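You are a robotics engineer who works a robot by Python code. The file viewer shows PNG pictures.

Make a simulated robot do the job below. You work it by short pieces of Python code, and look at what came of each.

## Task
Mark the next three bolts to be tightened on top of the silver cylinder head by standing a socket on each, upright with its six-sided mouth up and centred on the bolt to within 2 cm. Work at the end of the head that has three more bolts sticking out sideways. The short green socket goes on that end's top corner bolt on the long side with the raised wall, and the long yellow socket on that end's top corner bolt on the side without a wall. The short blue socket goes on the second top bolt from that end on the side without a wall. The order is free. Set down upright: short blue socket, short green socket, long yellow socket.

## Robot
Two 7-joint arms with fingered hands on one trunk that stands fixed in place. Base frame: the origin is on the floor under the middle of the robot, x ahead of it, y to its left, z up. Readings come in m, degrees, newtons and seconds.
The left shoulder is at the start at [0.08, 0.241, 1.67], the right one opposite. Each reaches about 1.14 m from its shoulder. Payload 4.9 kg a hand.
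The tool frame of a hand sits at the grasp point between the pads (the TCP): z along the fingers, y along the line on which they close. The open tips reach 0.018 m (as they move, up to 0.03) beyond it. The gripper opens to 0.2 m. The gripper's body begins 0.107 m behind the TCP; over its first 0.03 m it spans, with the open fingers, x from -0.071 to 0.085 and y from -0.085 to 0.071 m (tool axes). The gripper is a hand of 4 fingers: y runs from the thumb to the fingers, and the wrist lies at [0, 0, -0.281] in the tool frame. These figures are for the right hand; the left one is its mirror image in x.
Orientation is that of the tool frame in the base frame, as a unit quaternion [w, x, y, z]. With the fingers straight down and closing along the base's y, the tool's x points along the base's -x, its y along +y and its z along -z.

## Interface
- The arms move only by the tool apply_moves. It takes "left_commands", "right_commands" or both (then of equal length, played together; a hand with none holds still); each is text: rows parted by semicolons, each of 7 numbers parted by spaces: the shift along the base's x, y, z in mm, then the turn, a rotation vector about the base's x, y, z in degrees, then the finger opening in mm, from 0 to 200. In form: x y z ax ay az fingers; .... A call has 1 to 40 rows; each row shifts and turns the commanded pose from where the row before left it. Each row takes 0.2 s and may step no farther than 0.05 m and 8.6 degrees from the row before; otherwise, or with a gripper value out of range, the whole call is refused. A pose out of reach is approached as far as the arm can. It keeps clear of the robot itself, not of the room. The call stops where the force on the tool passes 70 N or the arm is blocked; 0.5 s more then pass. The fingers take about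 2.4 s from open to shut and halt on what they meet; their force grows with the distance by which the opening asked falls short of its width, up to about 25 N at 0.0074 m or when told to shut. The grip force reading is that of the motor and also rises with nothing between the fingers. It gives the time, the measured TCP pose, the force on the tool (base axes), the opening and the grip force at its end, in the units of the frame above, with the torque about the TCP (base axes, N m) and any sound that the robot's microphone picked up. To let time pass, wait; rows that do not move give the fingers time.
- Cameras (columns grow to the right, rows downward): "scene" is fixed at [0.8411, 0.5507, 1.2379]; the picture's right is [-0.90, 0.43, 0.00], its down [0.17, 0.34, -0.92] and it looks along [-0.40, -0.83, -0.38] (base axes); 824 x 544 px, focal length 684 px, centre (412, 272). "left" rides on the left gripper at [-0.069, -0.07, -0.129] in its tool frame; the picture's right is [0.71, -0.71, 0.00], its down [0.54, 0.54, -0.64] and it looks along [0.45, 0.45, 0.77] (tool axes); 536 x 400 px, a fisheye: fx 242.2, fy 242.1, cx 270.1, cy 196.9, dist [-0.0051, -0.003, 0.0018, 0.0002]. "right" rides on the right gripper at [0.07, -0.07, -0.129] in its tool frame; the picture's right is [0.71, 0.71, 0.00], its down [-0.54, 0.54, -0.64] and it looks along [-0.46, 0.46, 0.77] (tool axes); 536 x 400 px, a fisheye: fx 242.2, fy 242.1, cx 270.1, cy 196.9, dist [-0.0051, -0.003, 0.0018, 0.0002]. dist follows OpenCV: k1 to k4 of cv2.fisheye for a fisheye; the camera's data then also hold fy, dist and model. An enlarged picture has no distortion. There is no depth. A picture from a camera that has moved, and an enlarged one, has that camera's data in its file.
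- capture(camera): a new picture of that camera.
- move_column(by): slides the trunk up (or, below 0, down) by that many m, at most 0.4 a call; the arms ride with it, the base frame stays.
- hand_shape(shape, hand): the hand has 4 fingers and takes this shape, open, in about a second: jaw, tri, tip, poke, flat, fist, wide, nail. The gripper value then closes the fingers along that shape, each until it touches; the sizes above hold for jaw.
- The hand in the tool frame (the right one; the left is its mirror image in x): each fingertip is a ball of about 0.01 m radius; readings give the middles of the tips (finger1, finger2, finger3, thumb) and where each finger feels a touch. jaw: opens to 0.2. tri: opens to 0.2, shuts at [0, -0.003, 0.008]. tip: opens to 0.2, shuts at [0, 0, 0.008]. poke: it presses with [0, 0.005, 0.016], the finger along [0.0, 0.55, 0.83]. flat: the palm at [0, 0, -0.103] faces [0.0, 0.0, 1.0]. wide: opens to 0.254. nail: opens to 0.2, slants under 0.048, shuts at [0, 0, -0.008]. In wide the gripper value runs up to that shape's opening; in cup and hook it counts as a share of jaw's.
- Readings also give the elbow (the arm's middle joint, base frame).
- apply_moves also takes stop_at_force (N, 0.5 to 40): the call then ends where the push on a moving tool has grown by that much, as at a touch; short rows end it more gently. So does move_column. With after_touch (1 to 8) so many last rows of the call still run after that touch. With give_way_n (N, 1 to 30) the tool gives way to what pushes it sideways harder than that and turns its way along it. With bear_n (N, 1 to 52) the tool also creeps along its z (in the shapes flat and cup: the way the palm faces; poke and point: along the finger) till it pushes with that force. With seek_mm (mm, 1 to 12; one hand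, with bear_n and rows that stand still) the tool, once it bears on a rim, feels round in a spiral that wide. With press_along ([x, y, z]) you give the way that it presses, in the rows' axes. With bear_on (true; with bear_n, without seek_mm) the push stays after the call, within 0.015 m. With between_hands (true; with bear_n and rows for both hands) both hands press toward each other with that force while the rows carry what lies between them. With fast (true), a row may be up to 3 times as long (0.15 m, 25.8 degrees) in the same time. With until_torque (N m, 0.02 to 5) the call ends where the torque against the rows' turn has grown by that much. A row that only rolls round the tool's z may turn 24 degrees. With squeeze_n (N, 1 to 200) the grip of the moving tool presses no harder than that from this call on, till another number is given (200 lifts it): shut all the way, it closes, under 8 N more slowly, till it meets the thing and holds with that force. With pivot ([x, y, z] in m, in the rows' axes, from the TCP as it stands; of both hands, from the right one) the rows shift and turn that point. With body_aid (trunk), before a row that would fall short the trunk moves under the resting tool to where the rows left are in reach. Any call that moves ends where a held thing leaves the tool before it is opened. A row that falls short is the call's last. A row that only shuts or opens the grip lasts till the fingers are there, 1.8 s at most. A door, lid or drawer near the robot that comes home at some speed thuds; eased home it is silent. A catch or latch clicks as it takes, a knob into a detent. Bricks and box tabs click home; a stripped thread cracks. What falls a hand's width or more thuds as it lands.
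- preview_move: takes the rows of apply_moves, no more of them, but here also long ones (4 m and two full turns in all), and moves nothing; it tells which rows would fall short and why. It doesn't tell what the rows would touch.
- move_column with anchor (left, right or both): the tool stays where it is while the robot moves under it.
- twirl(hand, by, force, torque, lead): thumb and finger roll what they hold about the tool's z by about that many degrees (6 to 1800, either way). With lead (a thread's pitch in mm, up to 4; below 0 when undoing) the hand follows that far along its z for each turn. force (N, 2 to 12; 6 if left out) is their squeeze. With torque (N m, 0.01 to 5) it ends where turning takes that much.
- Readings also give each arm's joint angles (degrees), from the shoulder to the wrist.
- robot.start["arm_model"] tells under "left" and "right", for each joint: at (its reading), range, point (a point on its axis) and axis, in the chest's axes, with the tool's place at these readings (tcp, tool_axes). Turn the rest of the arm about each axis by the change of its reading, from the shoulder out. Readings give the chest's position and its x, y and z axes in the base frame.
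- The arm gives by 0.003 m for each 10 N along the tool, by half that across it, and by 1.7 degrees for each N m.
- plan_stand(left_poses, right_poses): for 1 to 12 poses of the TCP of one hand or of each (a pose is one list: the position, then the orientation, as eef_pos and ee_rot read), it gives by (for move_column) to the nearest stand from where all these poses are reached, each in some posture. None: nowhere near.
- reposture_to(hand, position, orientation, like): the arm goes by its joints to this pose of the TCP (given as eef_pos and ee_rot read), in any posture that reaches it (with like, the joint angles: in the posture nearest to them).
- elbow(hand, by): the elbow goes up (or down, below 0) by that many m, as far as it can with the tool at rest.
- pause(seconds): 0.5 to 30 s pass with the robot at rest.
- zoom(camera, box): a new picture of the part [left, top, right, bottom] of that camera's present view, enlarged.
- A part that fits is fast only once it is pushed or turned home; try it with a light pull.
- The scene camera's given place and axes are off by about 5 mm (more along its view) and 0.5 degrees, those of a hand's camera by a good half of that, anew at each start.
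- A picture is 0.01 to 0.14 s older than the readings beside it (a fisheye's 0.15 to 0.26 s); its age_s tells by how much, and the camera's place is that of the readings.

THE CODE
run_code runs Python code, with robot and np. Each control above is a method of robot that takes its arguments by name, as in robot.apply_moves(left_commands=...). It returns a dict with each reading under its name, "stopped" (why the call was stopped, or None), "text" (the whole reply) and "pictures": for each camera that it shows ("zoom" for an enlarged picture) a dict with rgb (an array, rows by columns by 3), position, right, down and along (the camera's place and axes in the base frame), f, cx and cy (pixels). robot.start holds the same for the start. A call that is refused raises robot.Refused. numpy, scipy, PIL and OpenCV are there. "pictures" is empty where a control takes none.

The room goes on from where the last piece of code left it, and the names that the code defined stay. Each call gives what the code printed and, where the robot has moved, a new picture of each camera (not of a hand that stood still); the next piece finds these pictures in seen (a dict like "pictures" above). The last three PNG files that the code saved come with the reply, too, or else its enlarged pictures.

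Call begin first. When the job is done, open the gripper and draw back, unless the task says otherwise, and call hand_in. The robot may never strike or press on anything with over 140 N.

Request:
begin()

```text
The code runs in /workdir/runs/start0.
clock: 0.0
left_eef_pos: [0.6235, 0.0945, 1.1124]
left_ee_rot: [-0.001, 0.0, 1.0, 0.001]
left_ft_force: [0.2, 0.6, 0.4]
left_moment: [0.0, 0.02, -0.02]
left_finger_gap: 0.2
left_grip_force: 0.0
left_shape: jaw
left_fingertips: [[-0.1103, 0.0008, 0.0078], [-0.0001, 0.1098, 0.0076], [0.1105, -0.0004, 0.0083], [0.0002, -0.1096, 0.0078]]
left_joint angles: [-0.9, 17.4, -17.6, 99.1, 5.7, -115.5, 110.2]
left_elbow: [0.2511, 0.2243, 1.2532]
right_eef_pos: [0.693, -0.4265, 1.1238]
right_ee_rot: [-0.001, 0.0, 1.0, 0.0]
right_ft_force: [0.3, 0.0, 0.2]
right_moment: [0.0, -0.02, -0.02]
right_finger_gap: 0.1998
right_grip_force: 0.0
right_shape: jaw
right_fingertips: [[0.1086, 0.0005, 0.0081], [0.0001, 0.1087, 0.0083], [-0.1093, 0.0001, 0.0074], [-0.0004, -0.1094, 0.0081]]
right_joint angles: [41.0, 30.4, -35.3, 85.9, 18.1, -110.3, -93.0]
right_elbow: [0.2859, -0.3909, 1.3019]
trunk travel left (down, up): [-0.687, 0.153]
chest position: [0.0068, -0.0013, 1.6682]
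chest axes: [[1.0, 0.0, -0.0042], [0.0, 1.0, 0.0012], [0.0042, -0.0012, 1.0]]
at 0 s; pictures: scene, right, left
```

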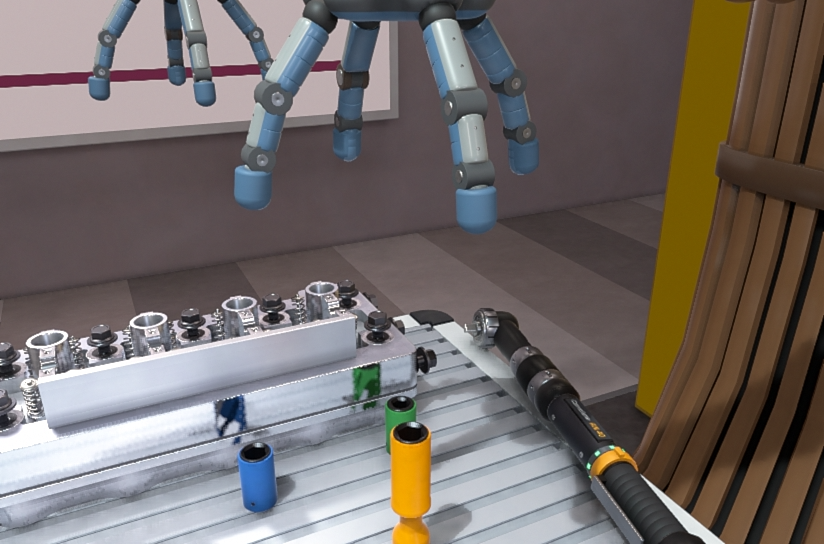

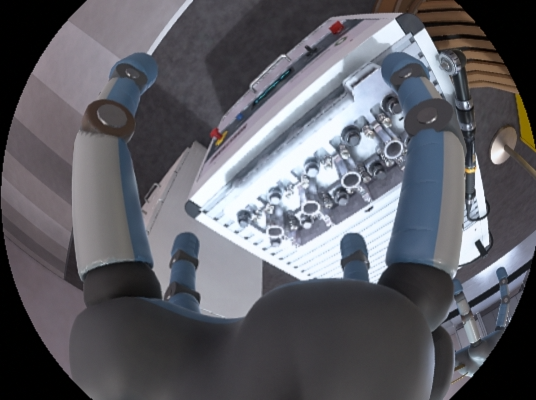

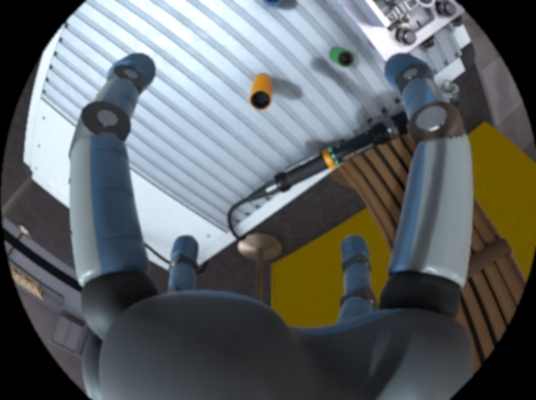

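```python
print(robot.start.keys())
for k,p in robot.start['pictures'].items():
    print(k,{a:(b if a!='rgb' else b.shape) for a,b in p.items()})
print(robot.start['arm_model'])
from PIL import Image
z=robot.zoom(camera='scene',box=[200,250,500,544])
print(z['text'])
for k,p in z['pictures'].items():
    print(k,{a:(b if a!='rgb' else b.shape) for a,b in p.items()})
z=robot.zoom(camera='scene',box=[0,260,280,480])
z=robot.zoom(camera='right',box=[190,60,450,280])
```

```text
dict_keys(['stopped', 'text', 'clock', 'left_eef_pos', 'left_ee_rot', 'left_ft_force', 'left_moment', 'left_finger_gap', 'left_grip_force', 'left_shape', 'left_fingertips', 'left_joint angles', 'left_elbow', 'right_eef_pos', 'right_ee_rot', 'right_ft_force', 'right_moment', 'right_finger_gap', 'right_grip_force', 'right_shape', 'right_fingertips', 'right_joint angles', 'right_elbow', 'trunk travel left (down, up)', 'chest position', 'chest axes', 'pictures', 'arm_model'])
scene {'position': array([0.8411, 0.5507, 1.2379]), 'right': array([-0.9011,  0.4337,  0.    ]), 'down': array([ 0.1658,  0.3445, -0.924 ]), 'along': array([-0.4007, -0.8326, -0.3824]), 'f': 684.5, 'cx': 412.0, 'cy': 272.0, 'age_s': 0.042, 'rgb': (544, 824, 3)}
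right {'position': array([ 0.624 , -0.4964,  1.2527]), 'right': array([-0.7076,  0.7066,  0.0015]), 'down': array([0.542 , 0.5412, 0.6429]), 'along': array([ 0.4535,  0.4557, -0.7659]), 'f': 242.2, 'cx': 270.1, 'cy': 196.9, 'fy': 242.1, 'dist': array([-0.0051, -0.003 ,  0.0018,  0.0002]), 'model': 'fisheye', 'age_s': 0.164, 'rgb': (400, 536, 3)}
left {'position': array([0.693 , 0.0242, 1.2431]), 'right': array([-7.072e-01, -7.070e-01,  3.000e-04]), 'down': array([-0.5404,  0.5408,  0.6446]), 'along': array([-0.4559,  0.4557, -0.7646]), 'f': 242.2, 'cx': 270.1, 'cy': 196.9, 'fy': 242.1, 'dist': array([-0.0051, -0.003 ,  0.0018,  0.0002]), 'model': 'fisheye', 'age_s': 0.227, 'rgb': (400, 536, 3)}
{'left': {'at': [-0.87, 17.38, -17.57, 99.14, 5.68, -115.47, 110.16], 'range': [[-107.0, 107.0], [-66.0, 124.0], [-147.0, 147.0], [2.0, 147.0], [-164.0, 164.0], [-115.0, 115.0], [-172.0, 172.0]], 'point': [[0.0726, 0.2431, 0.1105], [0.0731, 0.243, 0.0002], [0.1137, 0.2422, -0.1277], [0.2458, 0.2273, -0.4141], [0.3757, 0.184, -0.3935], [0.6127, 0.0969, -0.2709], [0.6132, 0.0968, -0.3409]], 'axis': [[-0.0042, 0.0012, 1.0], [-0.0152, -0.9999, 0.0011], [-0.3027, 0.0057, 0.9531], [-0.3022, -0.949, -0.0903], [-0.8444, 0.3105, -0.4367], [-0.3445, -0.9388, -0.0012], [-0.0073, 0.0014, 1.0]], 'slides': [False, False, False, False, False, False, False], 'tcp': [0.6148, 0.0965, -0.5516], 'tool_axes': [[-1.0, -0.0002, -0.0073], [-0.0001, 1.0, -0.0014], [0.0073, -0.0014, -1.0]]}, 'right': {'at': [40.96, 30.36, -35.27, 85.88, 18.11, -110.29, -93.05], 'range': [[-107.0, 107.0], [-66.0, 124.0], [-147.0, 147.0], [2.0, 147.0], [-164.0, 164.0], [-115.0, 115.0], [-172.0, 172.0]], 'point': [[0.0726, -0.2388, 0.1111], [0.0731, -0.2389, 0.0007], [0.1247, -0.2835, -0.1148], [0.283, -0.3886, -0.367], [0.4196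, -0.4087, -0.3571], [0.6818, -0.4225, -0.2579], [0.6823, -0.4226, -0.3279]], 'axis': [[0.0042, -0.0012, -1.0], [-0.6555, -0.7552, -0.0018], [0.3853, -0.3323, -0.8609], [-0.1601, -0.9428, 0.2923], [0.9342, -0.0491, 0.3535], [-0.053, -0.9986, 0.0015], [0.0072, -0.0019, -1.0]], 'slides': [False, False, False, False, False, False, False], 'tcp': [0.6838, -0.423, -0.5386], 'tool_axes': [[-1.0, -0.0001, -0.0072], [-0.0001, 1.0, -0.0019], [0.0072, -0.0019, -1.0]]}}
1.85 times; it has an f, cx and cy of its own
zoom {'position': array([0.8411, 0.5507, 1.2379]), 'right': array([-0.9011,  0.4337,  0.    ]), 'down': array([ 0.1658,  0.3445, -0.924 ]), 'along': array([-0.4007, -0.8326, -0.3824]), 'f': 1266.5, 'cx': 526.7, 'cy': 40.7, 'age_s': 0.042, 'rgb': (544, 824, 3)}
at 0 s; pictures: 002_zoom.png, 003_zoom.png, 004_zoom.png
```

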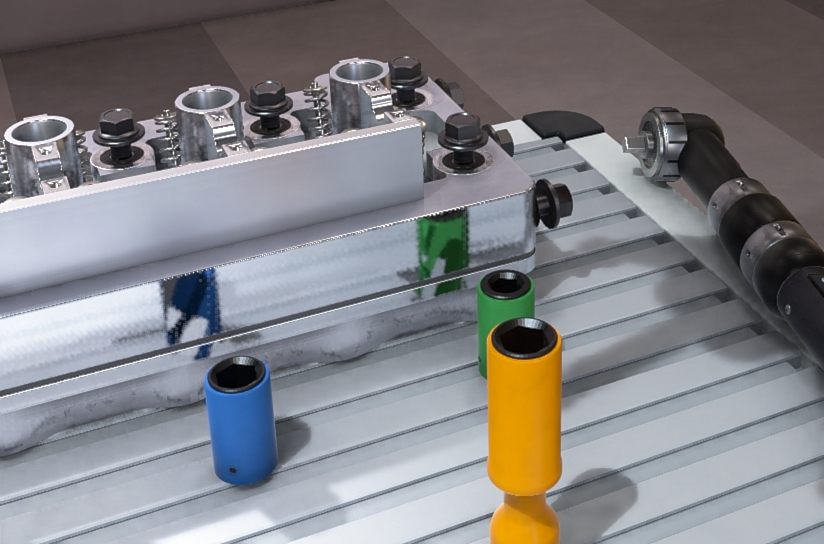

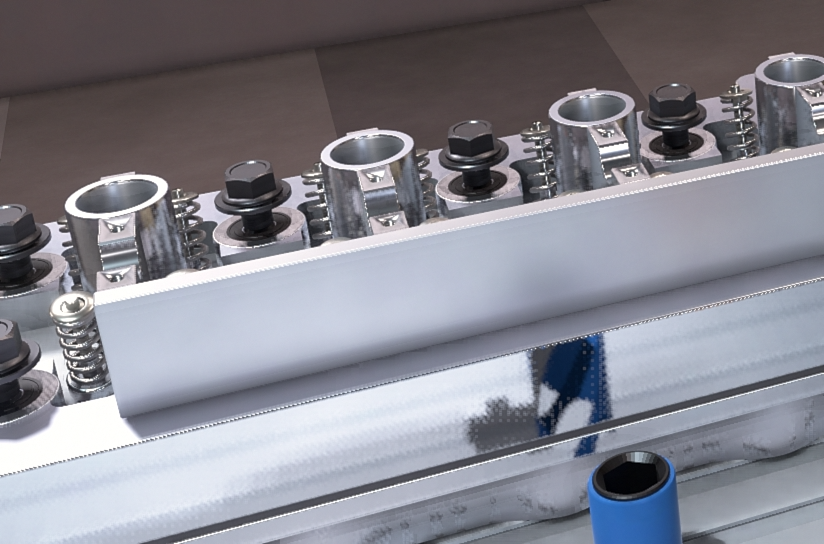

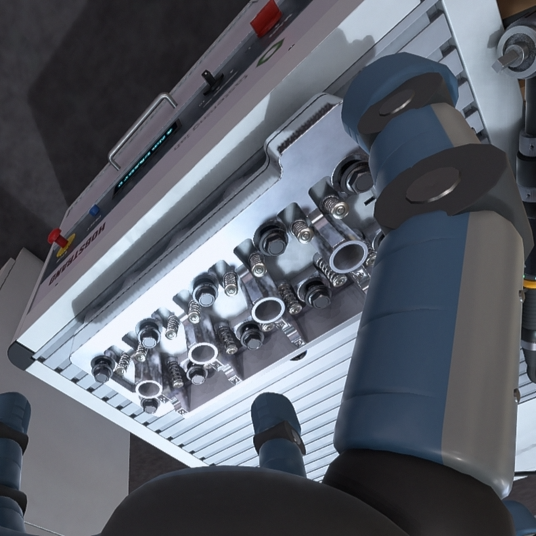

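```python
import cv2
from scipy.spatial.transform import Rotation as R
def ray(p,u,v):
    if p.get('model')=='fisheye':
        K=np.array([[p['f'],0,p['cx']],[0,p['fy'],p['cy']],[0,0,1]])
        xy=cv2.fisheye.undistortPoints(np.array([[[u,v]]],float),K,np.array(p['dist'],float))[0,0]
    else:
        xy=[(u-p['cx'])/p['f'],(v-p['cy'])/p['f']]
    d=xy[0]*np.array(p['right'])+xy[1]*np.array(p['down'])+np.array(p['along'])
    return np.array(p['position']),d/np.linalg.norm(d)
def proj(p,X):
    d=np.array(X)-p['position']; c=np.array([d@p['right'],d@p['down'],d@p['along']])
    if p.get('model')=='fisheye':
        r=np.hypot(c[0],c[1]); th=np.arctan2(r,c[2]); k=p['dist']
        td=th*(1+k[0]*th**2+k[1]*th**4+k[2]*th**6+k[3]*th**8)
        return np.array([p['cx']+p['f']*td*c[0]/r,p['cy']+p['fy']*td*c[1]/r])
    return np.array([p['cx']+p['f']*c[0]/c[2],p['cy']+p['f']*c[1]/c[2]])
def tri(obs):
    A=np.zeros((3,3));b=np.zeros(3);rs=[ray(*o) for o in obs]
    for o,d in rs:
        M=np.eye(3)-np.outer(d,d);A+=M;b+=M@o
    X=np.linalg.solve(A,b)
    return X,[round(float(np.linalg.norm(np.cross(X-o,d))),4) for o,d in rs]
def atz(p,u,v,z):
    o,d=ray(p,u,v); return o+d*(z-o[2])/d[2]
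def zoom(cam,box):
    return robot.zoom(camera=cam,box=box)['pictures']['zoom']
Z1=zoom('scene',[340,385,480,480])
Z2=zoom('left',[230,20,380,130])
Z3=zoom('scene',[300,265,450,385])
```

```text
at 0 s; pictures: 005_zoom.png, 006_zoom.png, 007_zoom.png
```

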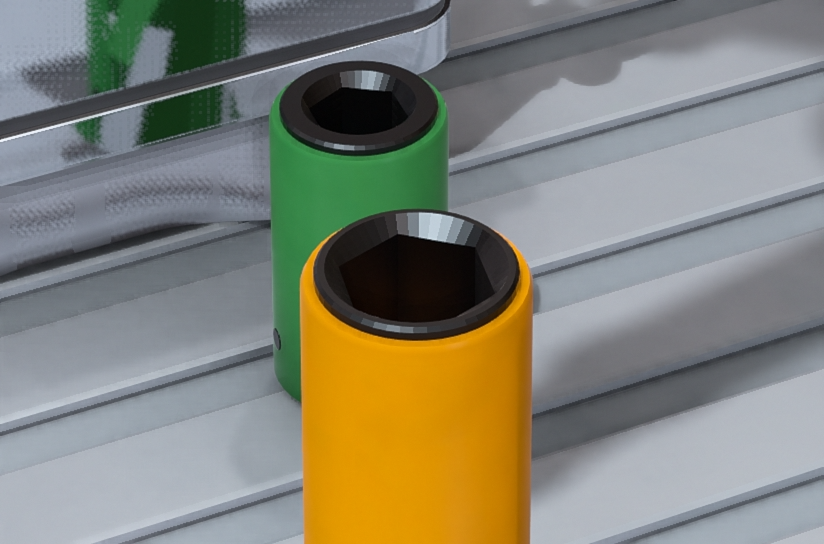

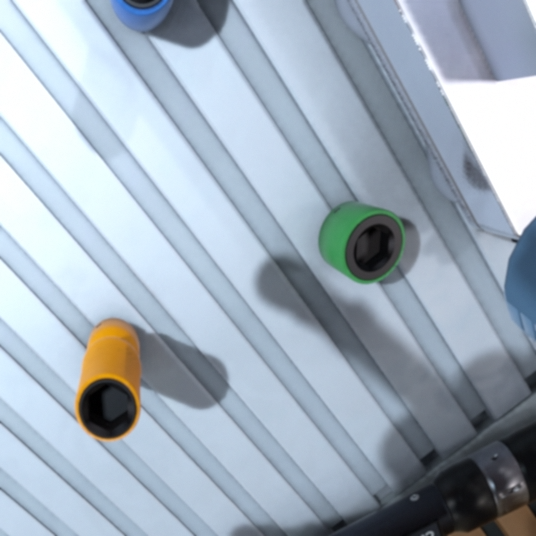

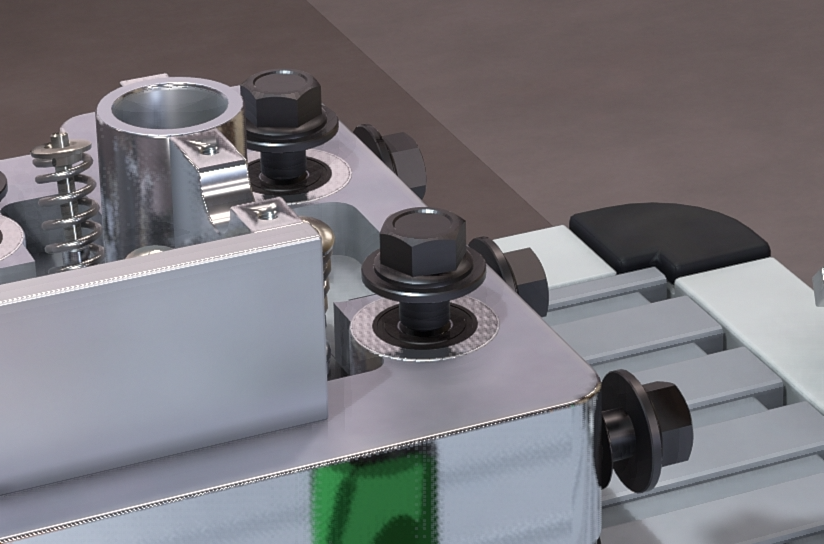

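```python
S=robot.start['pictures']
g=tri([(Z1,359,106),(Z2,375,246)]);print('green',g)
y=tri([(Z1,416,271),(Z2,108,408)]);print('yellow',y)
Z4=zoom('left',[340,0,480,100])
Z5=zoom('scene',[200,430,320,520])
Z6=zoom('right',[310,80,430,200])
```

```text
green (array([ 0.56878841, -0.03781718,  0.8120505 ]), [0.0028, 0.0028])
yellow (array([0.62783857, 0.11047834, 0.88777477]), [0.0025, 0.0025])
at 0 s; pictures: 008_zoom.png, 009_zoom.png, 010_zoom.png
```

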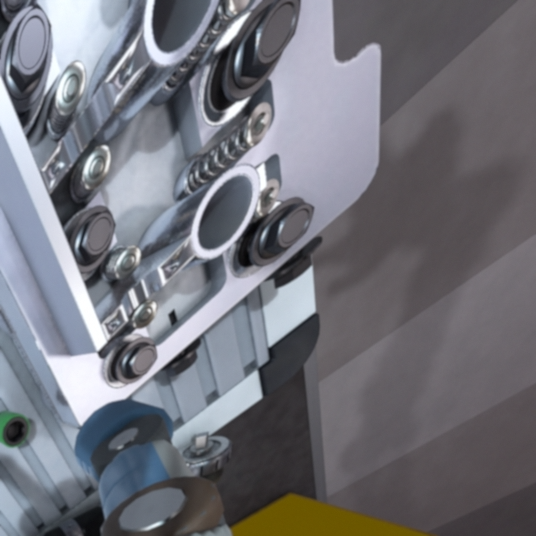

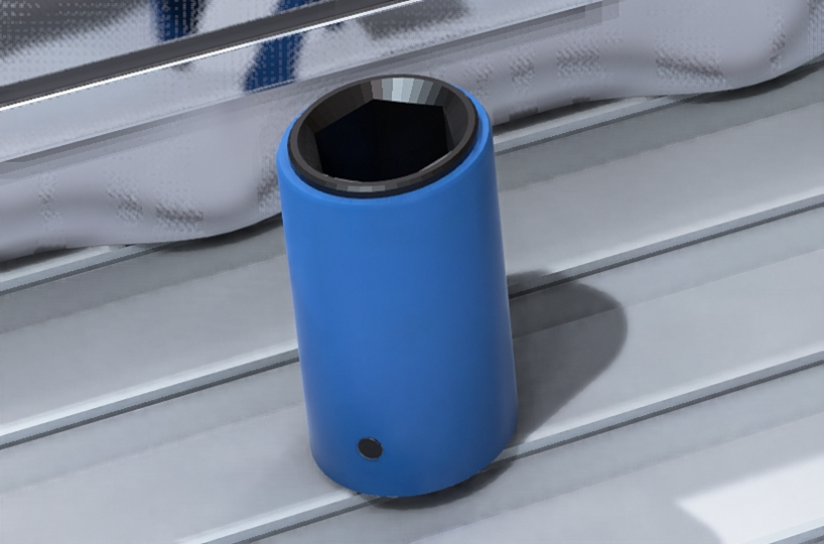

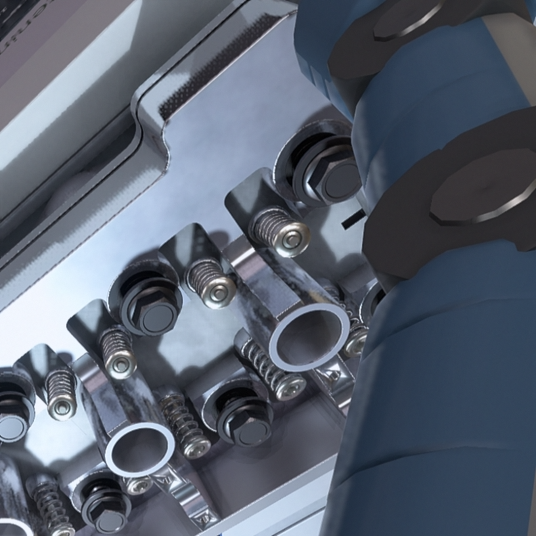

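```python
print('G bolt',tri([(Z3,423,222),(Z4,140,357)]))
print('Y bolt',tri([(Z3,281,81),(Z4,293,224),(Z6,341,183)]))
print('Y bolt',tri([(Z3,281,81),(Z6,341,183)]))
print('B bolt',tri([(S['scene'],272,296),(Z4,276,30),(Z6,157,318)]))
print('tube',tri([(Z3,170,104),(Z4,226,210),(Z6,309,338)]))
print('wall',tri([(Z3,318,229),(Z4,100,352)]))
print('blue',atz(Z5,383,131,0.812))
print('blue bottom', atz(Z5,414,435,0.76))
for z in (0.75,0.76,0.77): print(atz(Z2,349,236,z),atz(Z2,114,338,z))
```

```text
G bolt (array([ 0.55390226, -0.14030077,  0.87394997]), [0.0011, 0.0011])
Y bolt (array([ 0.54945928, -0.25258006,  0.87024374]), [0.0036, 0.0017, 0.0023])
Y bolt (array([ 0.55004472, -0.25378472,  0.87086926]), [0.0028, 0.0028])
B bolt (array([ 0.65073496, -0.25315485,  0.86991924]), [0.0041, 0.0017, 0.0027])
tube (array([ 0.59961933, -0.20238027,  0.89269938]), [0.004, 0.0013, 0.0029])
wall (array([ 0.59271685, -0.10804322,  0.89513244]), [0.004, 0.004])
blue [ 0.7383688  -0.02279929  0.812     ]
blue bottom [ 0.74086833 -0.01005627  0.76      ]
[ 0.56377696 -0.0373121   0.75      ] [0.62805037 0.10862478 0.75      ]
[ 0.56639758 -0.03606464  0.76      ] [0.62936754 0.10691266 0.76      ]
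[ 0.56901821 -0.03481719  0.77      ] [0.63068471 0.10520053 0.77      ]
at 0 s; pictures: none, as the robot has not moved
```

```python
st=dict(robot.start)
gapcmd={'left':200,'right':200}
def upd(r):
    global st
    for k,v in r.items():
        if k not in('pictures',): st[k]=v
    return r
def rot(q): return R.from_quat([q[1],q[2],q[3],q[0]])
DOWN=rot([0,0,1,0])
def yawR(a): return R.from_euler('z',a,degrees=True)*DOWN
def rows_to(hand,pos=None,Rt=None,gap=None,step=0.03,astep=6,n=None,ease=True):
    p0=np.array(st[hand+'_eef_pos']);R0=rot(st[hand+'_ee_rot'])
    d=np.zeros(3) if pos is None else np.array(pos)-p0
    w=np.zeros(3) if Rt is None else (Rt*R0.inv()).as_rotvec(degrees=True)
    if gap is None: gap=gapcmd[hand]
    if n is None: n=int(max(1,np.ceil(np.linalg.norm(d)/step),np.ceil(np.linalg.norm(w)/astep)))
    wts=[1.0]*n
    if ease and n>=3: wts=[0.33,0.67]+[1.0]*(n-2)+[0.67,0.33]
    wts=np.array(wts)/sum(wts)
    return ';'.join(' '.join('%.3f'%x for x in [*(d*1000*k),*(w*k),gap]) for k in wts),gap
def show(r,hand):
    print(hand,'pos',np.round(r[hand+'_eef_pos'],4),'rv',np.round((rot(r[hand+'_ee_rot'])*DOWN.inv()).as_rotvec(degrees=True),2),'F',r[hand+'_ft_force'],'gap',r[hand+'_finger_gap'],'grip',r[hand+'_grip_force'],'stopped',r['stopped'])
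def move(hand,pos=None,Rt=None,gap=None,step=0.03,astep=6,n=None,ease=True,**kw):
    rows,g=rows_to(hand,pos,Rt,gap,step,astep,n,ease)
    r=upd(robot.apply_moves(**{hand+'_commands':rows},**kw));gapcmd[hand]=g
    show(r,hand);return r
def cap(cam):
    return robot.capture(camera=cam)['pictures'][cam]
r=move('left',[0.50,0.42,1.20])
print(r['text'])
r=move('right',[0.60,-0.22,1.08],DOWN)
print(r['text'])
```

```text
left pos [0.5009 0.4204 1.2006] rv [0. 0. 0.] F [-0.3, -0.4, 0.5] gap 0.2 grip 0.1 stopped None
clock: 4.1
left_eef_pos: [0.5009, 0.4204, 1.2006]
left_ee_rot: [0.0, 0.0, 1.0, 0.0]
left_ft_force: [-0.3, -0.4, 0.5]
left_moment: [0.03, 0.01, 0.01]
left_finger_gap: 0.2
left_grip_force: 0.1
left_shape: jaw
left_fingertips: [[-0.1103, 0.0008, 0.0078], [-0.0001, 0.1098, 0.0076], [0.1105, -0.0004, 0.0083], [0.0002, -0.1096, 0.0078]]
left_joint angles: [87.6, 61.4, -99.7, 122.4, 60.8, -97.4, 125.3]
left_elbow: [0.1392, 0.6275, 1.4509]
right_eef_pos: [0.6933, -0.4241, 1.1239]
right_ee_rot: [-0.001, 0.0, 1.0, 0.0]
right_ft_force: [0.8, -0.6, -0.1]
right_moment: [-0.01, 0.0, 0.0]
right_finger_gap: 0.1998
right_grip_force: 0.0
right_shape: jaw
right_fingertips: [[0.1086, 0.0005, 0.0081], [0.0001, 0.1087, 0.0083], [-0.1093, 0.0001, 0.0074], [-0.0004, -0.1094, 0.0081]]
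right_joint angles: [40.9, 30.5, -35.2, 85.6, 18.2, -110.2, -93.1]
right_elbow: [0.288, -0.3915, 1.3]
left joints allow a turn about the tool's z of: [310.0, -60.0]
trunk travel left (down, up): [-0.687, 0.153]
chest position: [0.0062, 0.0027, 1.6695]
chest axes: [[1.0, 0.0001, -0.0035], [-0.0001, 1.0, -0.0007], [0.0035, 0.0007, 1.0]]
right pos [ 0.5991 -0.2204  1.0809] rv [0.   0.11 0.  ] F [0.4, 0.0, -0.1] gap 0.1998 grip 0.0 stopped None
clock: 7.2
left_eef_pos: [0.5009, 0.4208, 1.2003]
left_ee_rot: [-0.001, 0.0, 1.0, 0.0]
left_ft_force: [-0.7, 0.1, 0.4]
left_moment: [0.0, 0.0, 0.02]
left_finger_gap: 0.2
left_grip_force: 0.0
left_shape: jaw
left_fingertips: [[-0.1103, 0.0008, 0.0078], [-0.0001, 0.1098, 0.0076], [0.1105, -0.0004, 0.0083], [0.0002, -0.1096, 0.0078]]
left_joint angles: [87.4, 61.4, -99.6, 122.3, 60.8, -97.4, 125.4]
left_elbow: [0.1369, 0.6273, 1.4495]
right_eef_pos: [0.5991, -0.2204, 1.0809]
right_ee_rot: [-0.001, 0.0, 1.0, 0.0]
right_ft_force: [0.4, 0.0, -0.1]
right_moment: [-0.02, -0.01, -0.01]
right_finger_gap: 0.1998
right_grip_force: 0.0
right_shape: jaw
right_fingertips: [[0.1086, 0.0005, 0.0081], [0.0001, 0.1087, 0.0083], [-0.1093, 0.0001, 0.0074], [-0.0004, -0.1094, 0.0081]]
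right_joint angles: [33.4, 13.0, -41.3, 103.3, 9.3, -112.7, -79.2]
right_elbow: [0.2046, -0.2899, 1.2398]
right joints allow a turn about the tool's z of: [260.0, -150.0]
trunk travel left (down, up): [-0.687, 0.153]
chest position: [0.0053, 0.0023, 1.6699]
chest axes: [[1.0, 0.0, -0.0031], [0.0, 1.0, -0.0014], [0.0031, 0.0014, 1.0]]
at 7 s; pictures: scene, right, left
```

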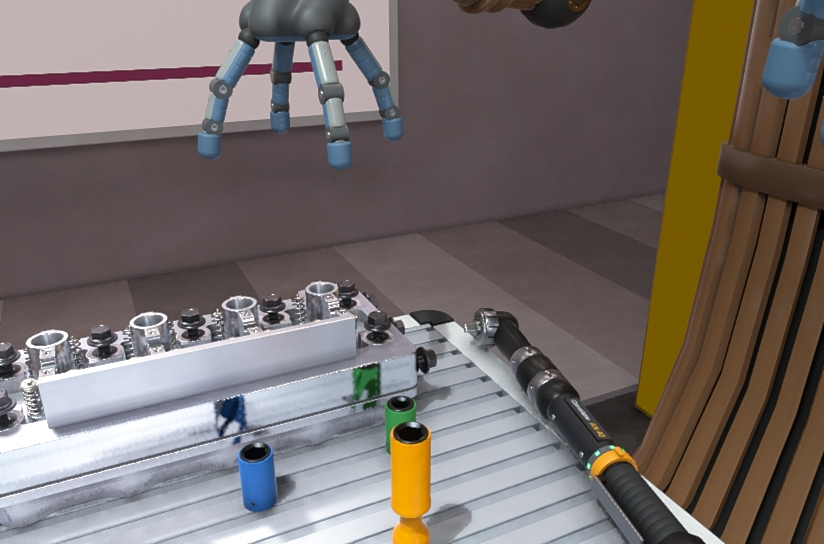

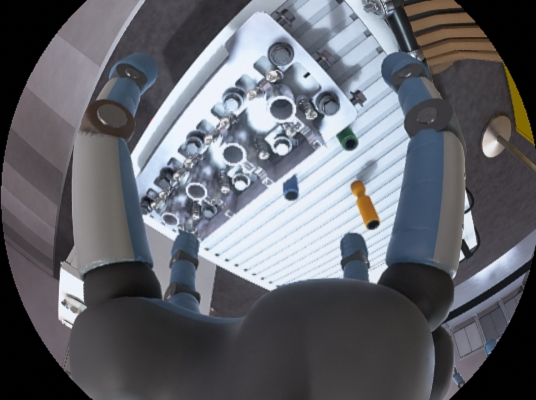

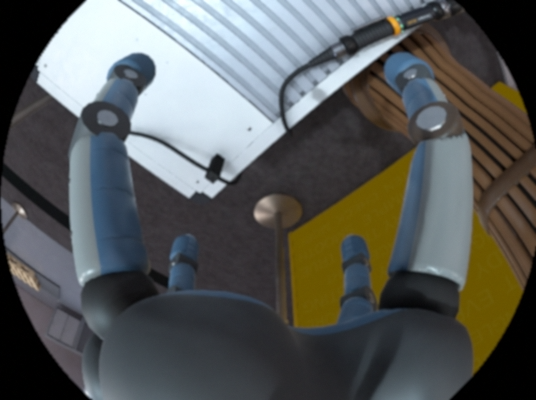

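```python
from PIL import ImageDraw
def zoom_at(cam,X,half=33,p=None):
    if p is None: p=cap(cam)
    u,v=proj(p,X);H,W=p['rgb'].shape[:2]
    hw=half*(1.5 if cam=='scene' else 1)
    l=int(np.clip(u-hw,0,W-2*hw));t=int(np.clip(v-half,0,H-2*half))
    return zoom(cam,[l,t,int(l+2*hw),t+2*half])
def rectify(p,C,half=0.025,res=0.000125):
    n=int(2*half/res); s=(np.arange(n)-n/2+0.5)*res
    # image right = +x, image up = +y
    X,Y=np.meshgrid(C[0]+s,C[1]-s)
    d=np.stack([X,Y,np.full_like(X,C[2])],-1)-p['position']
    a=d@p['along'];u=p['cx']+p['f']*(d@p['right'])/a;v=p['cy']+p['f']*(d@p['down'])/a
    return cv2.remap(p['rgb'],u.astype(np.float32),v.astype(np.float32),cv2.INTER_CUBIC)
def montage(ims,cols,name):
    h=max(i.shape[0] for i in ims);w=max(i.shape[1] for i in ims);rows=(len(ims)+cols-1)//cols
    M=np.zeros((rows*h,cols*w,3),np.uint8)
    for k,i in enumerate(ims): M[(k//cols)*h:(k//cols)*h+i.shape[0],(k%cols)*w:(k%cols)*w+i.shape[1]]=i
    Image.fromarray(M).save(name)
P={'G':np.array([0.554,-0.140,0.872]),'Y':np.array([0.550,-0.253,0.872]),'B':np.array([0.651,-0.253,0.872]),'T':np.array([0.5996,-0.2024,0.893])}
views=[]
def take(names):
    p=cap('right');v={'pos':np.array(st['right_eef_pos']),'rot':st['right_ee_rot'],'full':p}
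    for k in names: v[k]=zoom_at('right',P[k],p=p)
    views.append(v);return v
move('right',[0.58,-0.20,0.99],DOWN);take('GYBT')
move('right',[0.60,-0.20,0.99],yawR(90));take('GYBT')
move('right',[0.60,-0.20,0.99],yawR(-90));take('GYBT')
montage([rectify(v[k],P[k],0.025,0.000167) for v in views for k in 'GYBT'],4,'m.png')
```

```text
right pos [ 0.5796 -0.2     0.9904] rv [0.   0.23 0.  ] F [0.1, -0.6, -0.3] gap 0.1998 grip 0.0 stopped None
right pos [ 0.6008 -0.2005  0.991 ] rv [ 0.38 -0.13 90.  ] F [0.3, -0.3, 0.5] gap 0.1998 grip 0.0 stopped None
right pos [ 0.6002 -0.1993  0.9912] rv [ -0.38   0.13 -90.16] F [-1.4, -0.2, 0.4] gap 0.1998 grip 0.1 stopped None
at 20 s; pictures: scene, right, m.png
```

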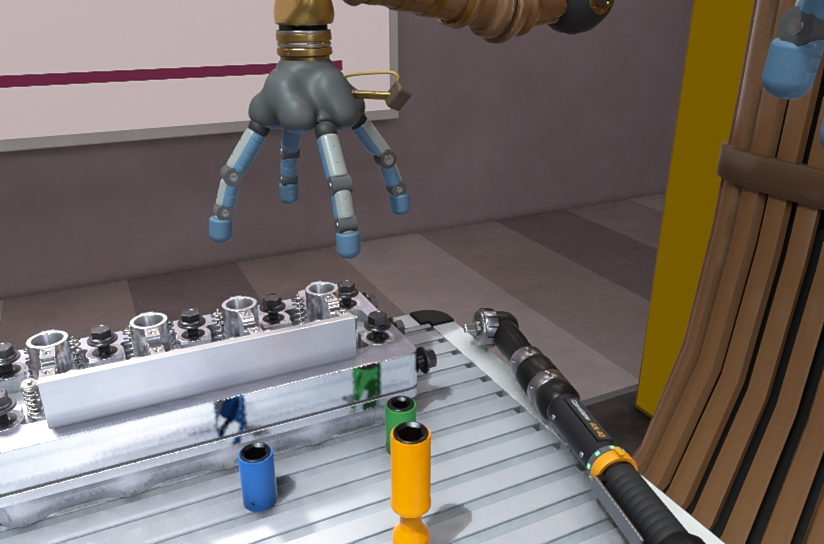

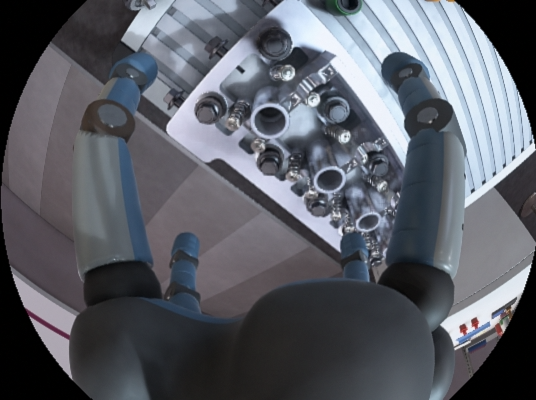

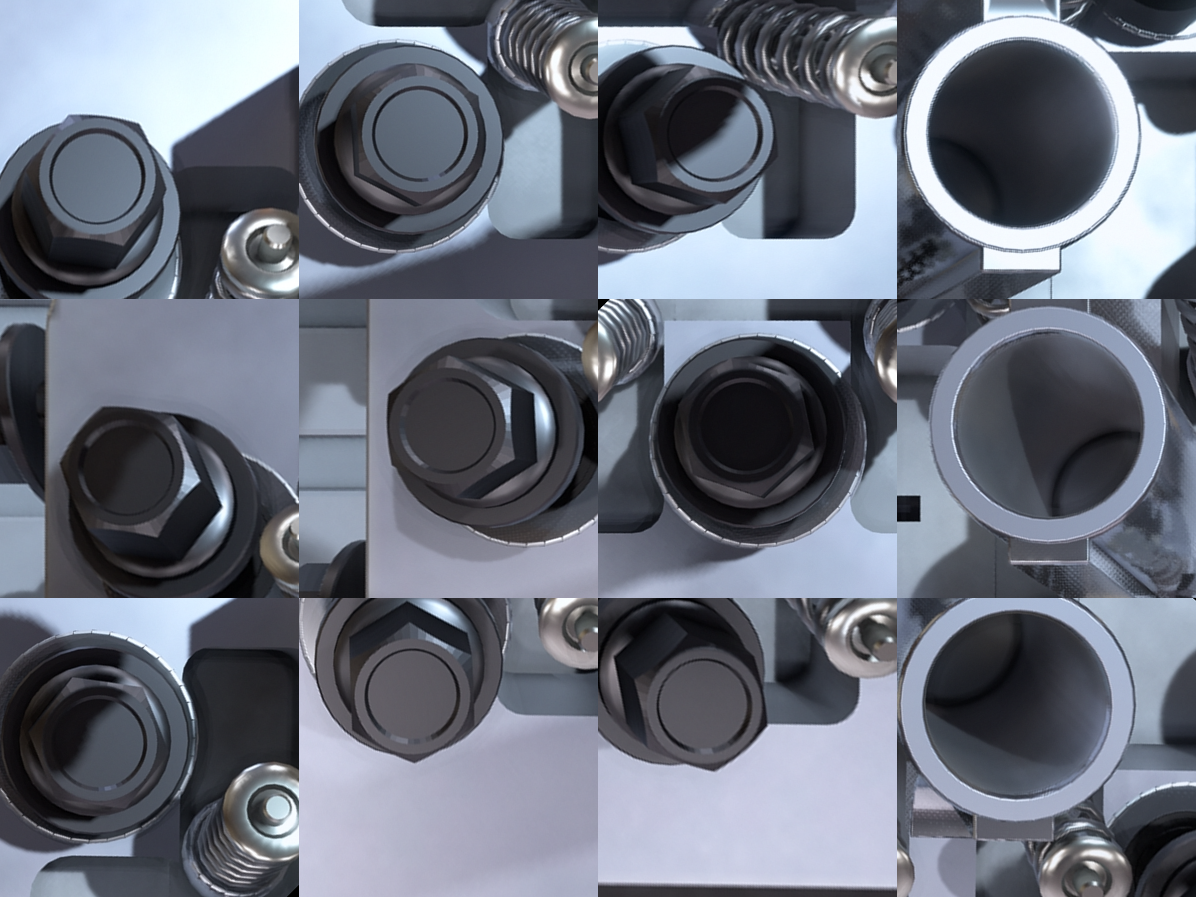

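```python
P.update({'g':np.array([0.566,-0.038,0.812]),'y':np.array([0.627,0.110,0.888]),'b':np.array([0.738,-0.023,0.812])})
move('right',[0.64,-0.04,1.0],yawR(-90));take('gyb')
move('right',[0.64,0.02,1.0],yawR(0));take('gyb')
move('right',[0.64,0.02,1.0],yawR(90));take('gyb')
ims=[rectify(v[k],P[k],0.025,0.000167) for v in views[3:] for k in 'gyb']
montage(ims,3,'m.png')
```

```text
right pos [ 0.6405 -0.0397  0.9974] rv [ -0.25  -0.25 -90.  ] F [-1.2, -0.1, 0.4] gap 0.1998 grip 0.0 stopped None
right pos [0.6403 0.0189 1.0035] rv [-0.11  0.69 -0.23] F [0.7, 0.4, 0.5] gap 0.1998 grip 0.0 stopped None
right pos [0.6402 0.0203 0.9996] rv [-0.13  0.13 90.16] F [-0.5, 0.7, -0.4] gap 0.1998 grip 0.1 stopped None
at 29 s; pictures: scene, right, m.png
```

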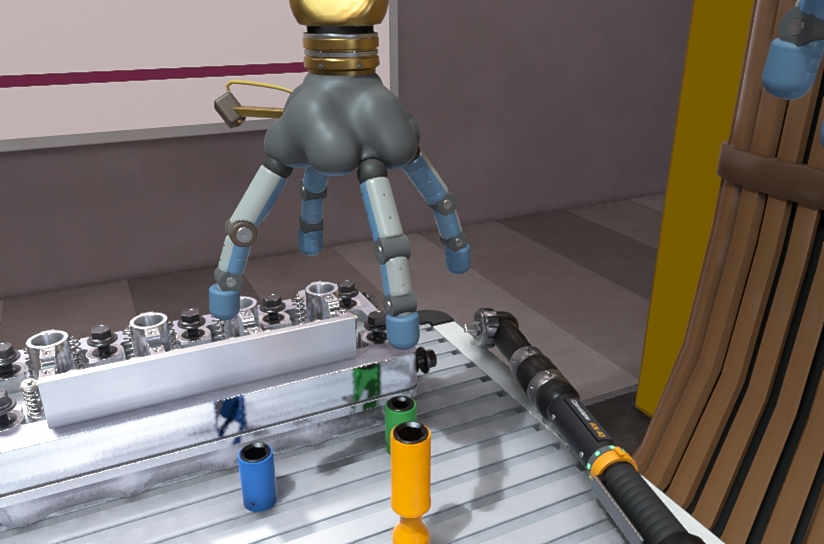

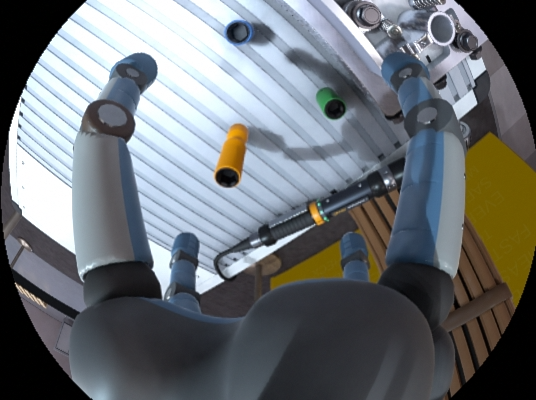

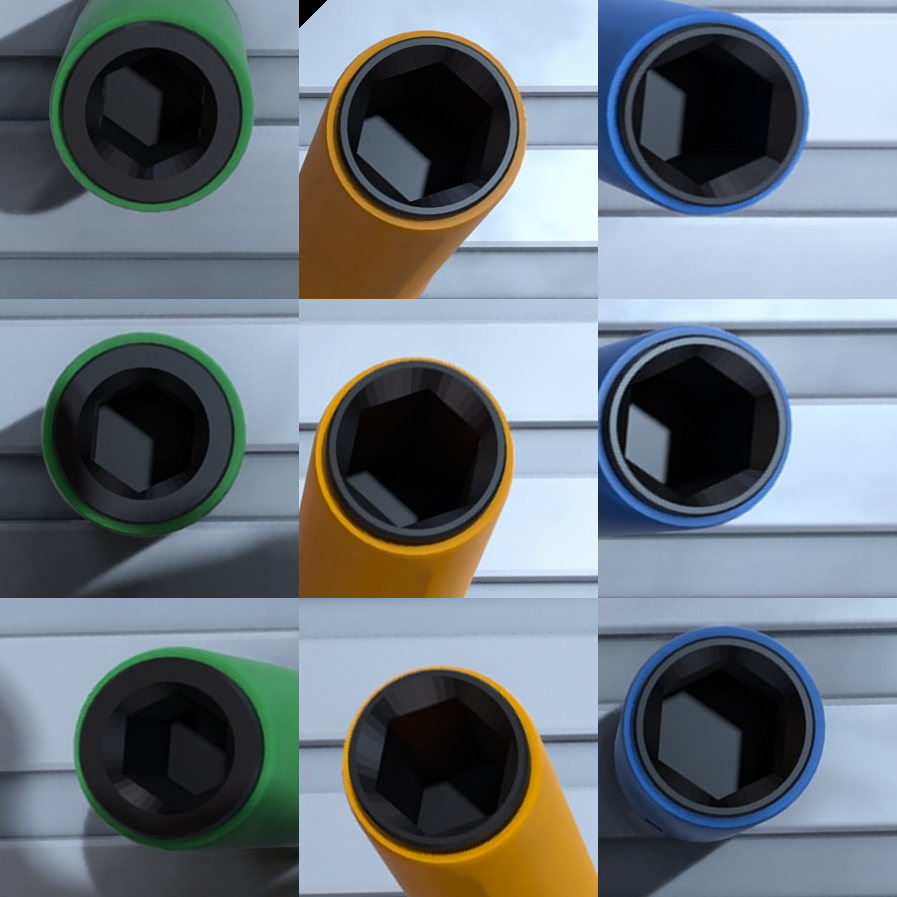

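```python
from scipy.optimize import least_squares
man=[{'G':(96,177),'Y':(121,133),'B':(115,132),'T':(123,133)},
{'G':(128,166),'Y':(152,127),'B':(148,124),'T':(151,125)},
{'G':(100,143),'Y':(115,99),'B':(107,108),'T':(120,107)},
{'g':(152,116),'y':(130,125),'b':(116,115)},
{'g':(143,134),'y':(117,149),'b':(100,126)},
{'g':(172,150),'y':(140,162),'b':(126,128)}]
obs=[]
for v,m in zip(views,man):
    for k,(a,b) in m.items():
        X=P[k]+np.array([(a-149.5)*0.000167,-(b-149.5)*0.000167,0])
        d=X-v[k]['position'];d/=np.linalg.norm(d)
        obs.append(('right',k,np.array(v[k]['position']),d,rot(v['rot'])))
for k,p,u,w in [('g',Z1,359,106),('y',Z1,416,271),('b',Z5,383,131),('G',Z3,423,222),('Y',Z3,281,81),('T',Z3,170,104)]:
    o,d=ray(p,u,w);obs.append(('scene',k,o,d,R.identity()))
keys=list('GYBTgyb')
def corr(cam,o,d,Rt,x):
    m=x[:6] if cam=='right' else x[6:12]
    return o+Rt.apply(m[:3]), (Rt*R.from_rotvec(m[3:])*Rt.inv()).apply(d)
def res(x,pr=False):
    out=[]
    for cam,k,o,d,Rt in obs:
        o2,d2=corr(cam,o,d,Rt,x);X=x[12+3*keys.index(k):][:3]
        e=(X-o2)-((X-o2)@d2)*d2
        if pr: print(cam,k,np.round(e*1000,2))
        out+=list(e/0.0005)
    out+=list(x[:3]/0.003)+list(x[3:6]/0.005)+list(x[6:9]/0.006)+list(x[9:12]/0.009)
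    return np.array(out)
x0=np.r_[np.zeros(12),np.concatenate([P[k] for k in keys])]
sol=least_squares(res,x0,x_scale=0.001);xs=sol.x;res(xs,True)
cov=np.linalg.inv(sol.jac.T@sol.jac);sd=np.sqrt(np.diag(cov))
print('right',xs[:3]*1000,np.degrees(xs[3:6]));print('scene',xs[6:9]*1000,np.degrees(xs[9:12]))
Q={k:xs[12+3*i:15+3*i] for i,k in enumerate(keys)}
for i,k in enumerate(keys):print(k,np.round(Q[k],4),np.round(sd[12+3*i:15+3*i]*1000,2))
```

```text
right G [0.42 0.79 0.46]
right Y [-0.37  0.18 -0.04]
right B [-0.24  0.03 -0.13]
right T [0.11 0.18 0.1 ]
right G [ 0.1  -0.72 -0.43]
right Y [-0.17 -0.38  0.05]
right B [-0.86 -0.77 -0.01]
right T [-0.23 -0.33 -0.04]
right G [-0.33 -0.16 -0.01]
right Y [ 0.58  0.22 -0.07]
right B [1.09 0.74 0.14]
right T [0.23 0.06 0.05]
right g [-0.52  0.09 -0.01]
right y [-1.26 -0.68 -0.5 ]
right b [-0.18  0.8  -0.22]
right g [ 0.16 -0.98 -0.04]
right y [ 0.81 -0.4  -0.09]
right b [ 0.61 -0.38  0.28]
right g [-0.46  1.11  0.26]
right y [0.98 1.03 0.34]
right b [-0.39 -0.41 -0.07]
scene g [ 0.82 -0.23 -0.2 ]
scene y [-0.53  0.05  0.25]
scene b [-0.04 -0.01  0.02]
scene G [-0.18  0.09 -0.02]
scene Y [-0.04 -0.02  0.07]
scene T [-0.12  0.09 -0.11]
right [ 1.2559577   2.16997326 -1.16795859] [ 0.14912022 -0.65131426 -0.17752541]
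scene [-11.97271068  -4.43333597   1.34608154] [ 0.17081336 -0.71464377 -0.10795099]
G [ 0.5471 -0.1407  0.8708] [0.4  0.46 3.19]
Y [ 0.547  -0.2481  0.8696] [0.41 0.43 3.27]
B [ 0.6482 -0.2479  0.8716] [0.5  0.46 3.23]
T [ 0.5972 -0.1969  0.8929] [0.29 0.3  3.14]
g [ 0.5674 -0.035   0.8121] [0.54 0.43 3.76]
y [0.6235 0.1117 0.8887] [0.46 0.86 3.3 ]
b [ 0.732  -0.0177  0.8164] [0.7  0.43 3.64]
at 29 s; pictures: none, as the robot has not moved
```

```python
def settle(hand='right',t=0.6):
    r=upd(robot.pause(seconds=t));return r
def goto(pos,Rt=None,gap=None,tol=0.0006,it=3,hand='right',**kw):
    move(hand,pos,Rt,gap,**kw);settle()
    for i in range(it):
        e=np.array(pos)-np.array(st[hand+'_eef_pos'])
        ea=0 if Rt is None else np.degrees((Rt*rot(st[hand+'_ee_rot']).inv()).magnitude())
        if np.linalg.norm(e)<tol and ea<0.25:break
        move(hand,pos,Rt,gap,n=1);settle()
    show(st,hand)
move('right',[0.58,-0.03,1.0],yawR(-45),gap=64)
goto([Q['g'][0],Q['g'][1],0.92],yawR(-45),gap=64)
print(st['text'])
p=cap('scene')
a=zoom('scene',[250,150,560,480])
b=zoom_at('right',Q['g'],half=60)
```

```text
right pos [ 0.5789 -0.0298  0.9995] rv [ -0.24  -0.35 -45.03] F [0.2, 0.6, 0.0] gap 0.0621 grip 0.0 stopped None
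right pos [ 0.5678 -0.0377  0.9189] rv [  0.12  -0.24 -44.92] F [0.9, 0.2, -0.6] gap 0.0621 grip 0.1 stopped None
right pos [ 0.5665 -0.0325  0.9209] rv [  0.     0.35 -44.92] F [-0.5, 0.3, -0.2] gap 0.0621 grip 0.0 stopped None
right pos [ 0.5683 -0.0356  0.9187] rv [  0.    -0.12 -44.92] F [0.3, -0.6, 0.3] gap 0.0621 grip 0.0 stopped None
right pos [ 0.5677 -0.0347  0.9213] rv [  0.    -0.12 -44.92] F [0.2, 0.4, -0.3] gap 0.0621 grip 0.0 stopped None
right pos [ 0.5678 -0.0348  0.9212] rv [  0.    -0.12 -44.92] F [-0.2, -0.3, 0.3] gap 0.0621 grip 0.1 stopped None
clock: 40.1
left_eef_pos: [0.5011, 0.4207, 1.2003]
left_ee_rot: [-0.001, 0.0, 1.0, 0.0]
left_ft_force: [0.5, 0.3, -0.1]
left_mean force: [0.06, 0.1, -0.06]
left_moment: [0.01, 0.04, -0.04]
left_finger_gap: 0.2
left_grip_force: 0.1
left_shape: jaw
left_fingertips: [[-0.1103, 0.0008, 0.0078], [-0.0001, 0.1098, 0.0076], [0.1105, -0.0004, 0.0083], [0.0002, -0.1096, 0.0078]]
left_joint angles: [87.4, 61.4, -99.6, 122.3, 60.8, -97.5, 125.4]
left_elbow: [0.1385, 0.6258, 1.4479]
right_eef_pos: [0.5678, -0.0348, 0.9212]
right_ee_rot: [0.001, 0.382, 0.924, 0.0]
right_ft_force: [-0.2, -0.3, 0.3]
right_mean force: [0.05, 0.18, 0.13]
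right_moment: [-0.01, 0.02, 0.03]
right_finger_gap: 0.0621
right_grip_force: 0.1
right_shape: jaw
right_fingertips: [[0.0407, 0.0004, 0.008], [0.0007, 0.0416, 0.0081], [-0.0418, -0.0009, 0.0078], [-0.0003, -0.042, 0.0084]]
right_joint angles: [16.4, 12.4, -48.3, 82.5, 9.1, -90.5, -13.7]
right_elbow: [0.2054, -0.2451, 1.2375]
trunk travel left (down, up): [-0.687, 0.153]
chest position: [0.0048, 0.0032, 1.6704]
chest axes: [[1.0, 0.0, -0.0031], [0.0, 1.0, -0.0019], [0.0031, 0.0019, 1.0]]
at 40 s; pictures: scene, right, 059_zoom.png, 061_zoom.png
```

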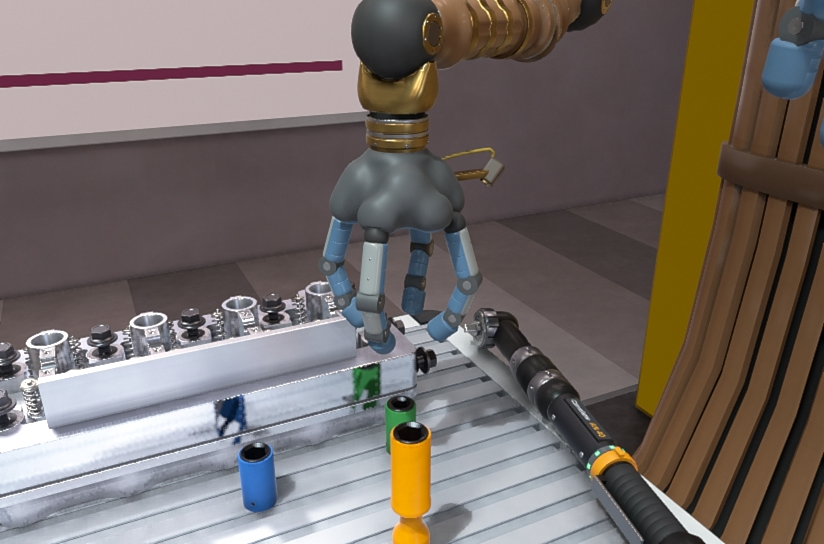

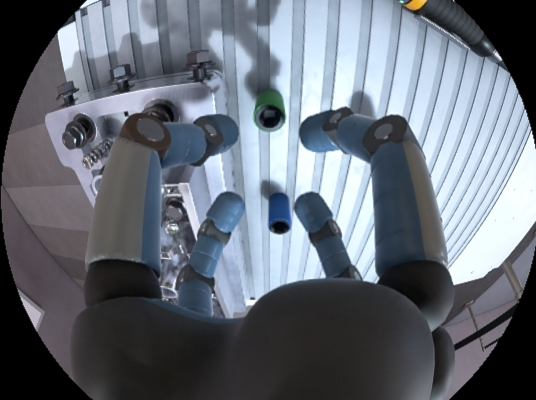

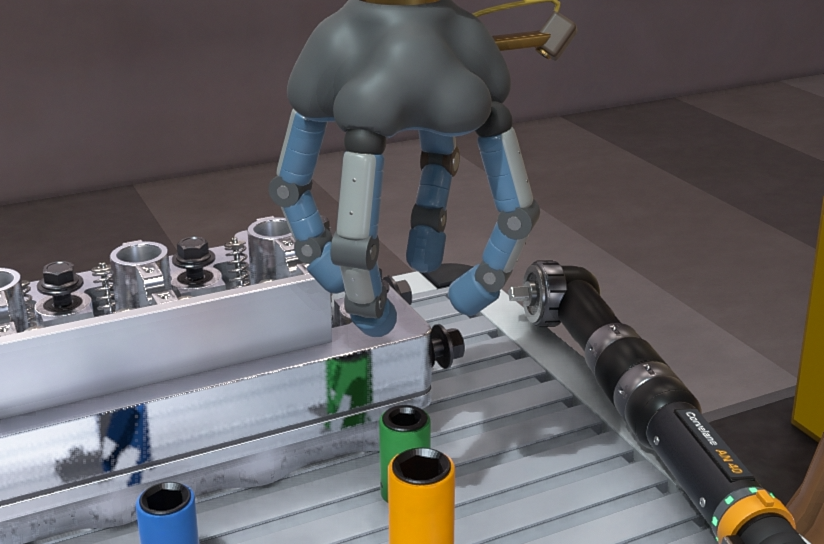

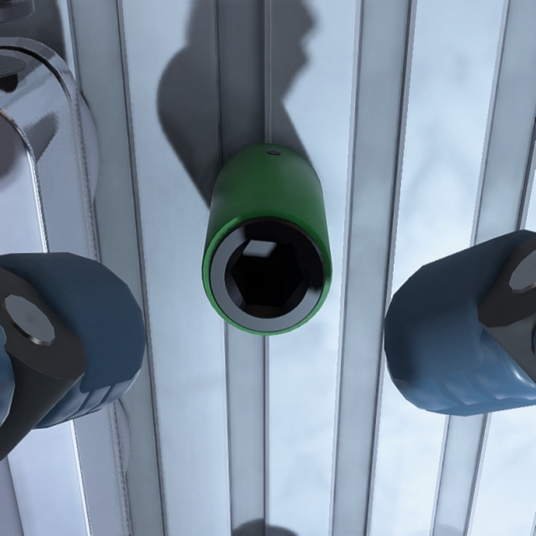

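```python
def fix(p,cam,Rt=None):
    q=dict(p)
    m=xs[:6] if cam=='right' else xs[6:12]
    if Rt is None: Rt=R.identity() if cam=='scene' else rot(st['right_ee_rot'])
    M=Rt*R.from_rotvec(m[3:])*Rt.inv()
    q['position']=np.array(p['position'])+Rt.apply(m[:3])
    for k in('right','down','along'):q[k]=M.apply(np.array(p[k]))
    return q
af=fix(a,'scene');tcp=np.array(st['right_eef_pos'])
def onplane(p,u,v,P0,n):
    o,d=ray(p,u,v);return o+d*((P0-o)@n)/(d@n)
n=np.array([1,1,0])/2**.5;t=np.array([1,-1,0])/2**.5
for nm,u,v,off in [('Lk',286,191,.012),('Rk',517,223,.012),('Rj',491,277,.012),('Lj',311,251,.012),('Rk out',540,212,0),('Lk out',269,191,0),('Rtip in',448,297,0),('Rtip bot',470,316,0),('Rbase',495,118,0)]:
    X=onplane(af,u,v,tcp+n*off,n)-tcp;print(nm,round(X@t,4),round(X[2],4))
# head edge from the hand camera
pf=cap('right')
c=zoom('right',[130,40,300,260]);cf=fix(c,'right')
s2=zoom('scene',[290,290,470,470]);s2f=fix(s2,'scene')
im=rectify(cf,[0.58,-0.09,0.845],0.08,0.0002)
im=Image.fromarray(im);d=ImageDraw.Draw(im)
for yy in np.arange(-0.16,-0.01,0.01):
    v=400-(yy+0.09)/0.0002;d.line([(0,v),(30,v)],fill=(255,0,0));d.text((32,v-5),'%.2f'%yy,fill=(255,0,0))
im.save('r.png');Image.fromarray(s2['rgb']).save('s.png');Image.fromarray(c['rgb']).save('c.png')
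```

```text
Lk 0.0704 0.0511
Rk -0.0778 0.0497
Rj -0.0626 0.0121
Lj 0.0555 0.012
Rk out -0.0885 0.0531
Lk out 0.0886 0.0441
Rtip in -0.0315 -0.0125
Rtip bot -0.046 -0.0235
Rbase -0.0602 0.1084
at 40 s; pictures: r.png, s.png, c.png
```

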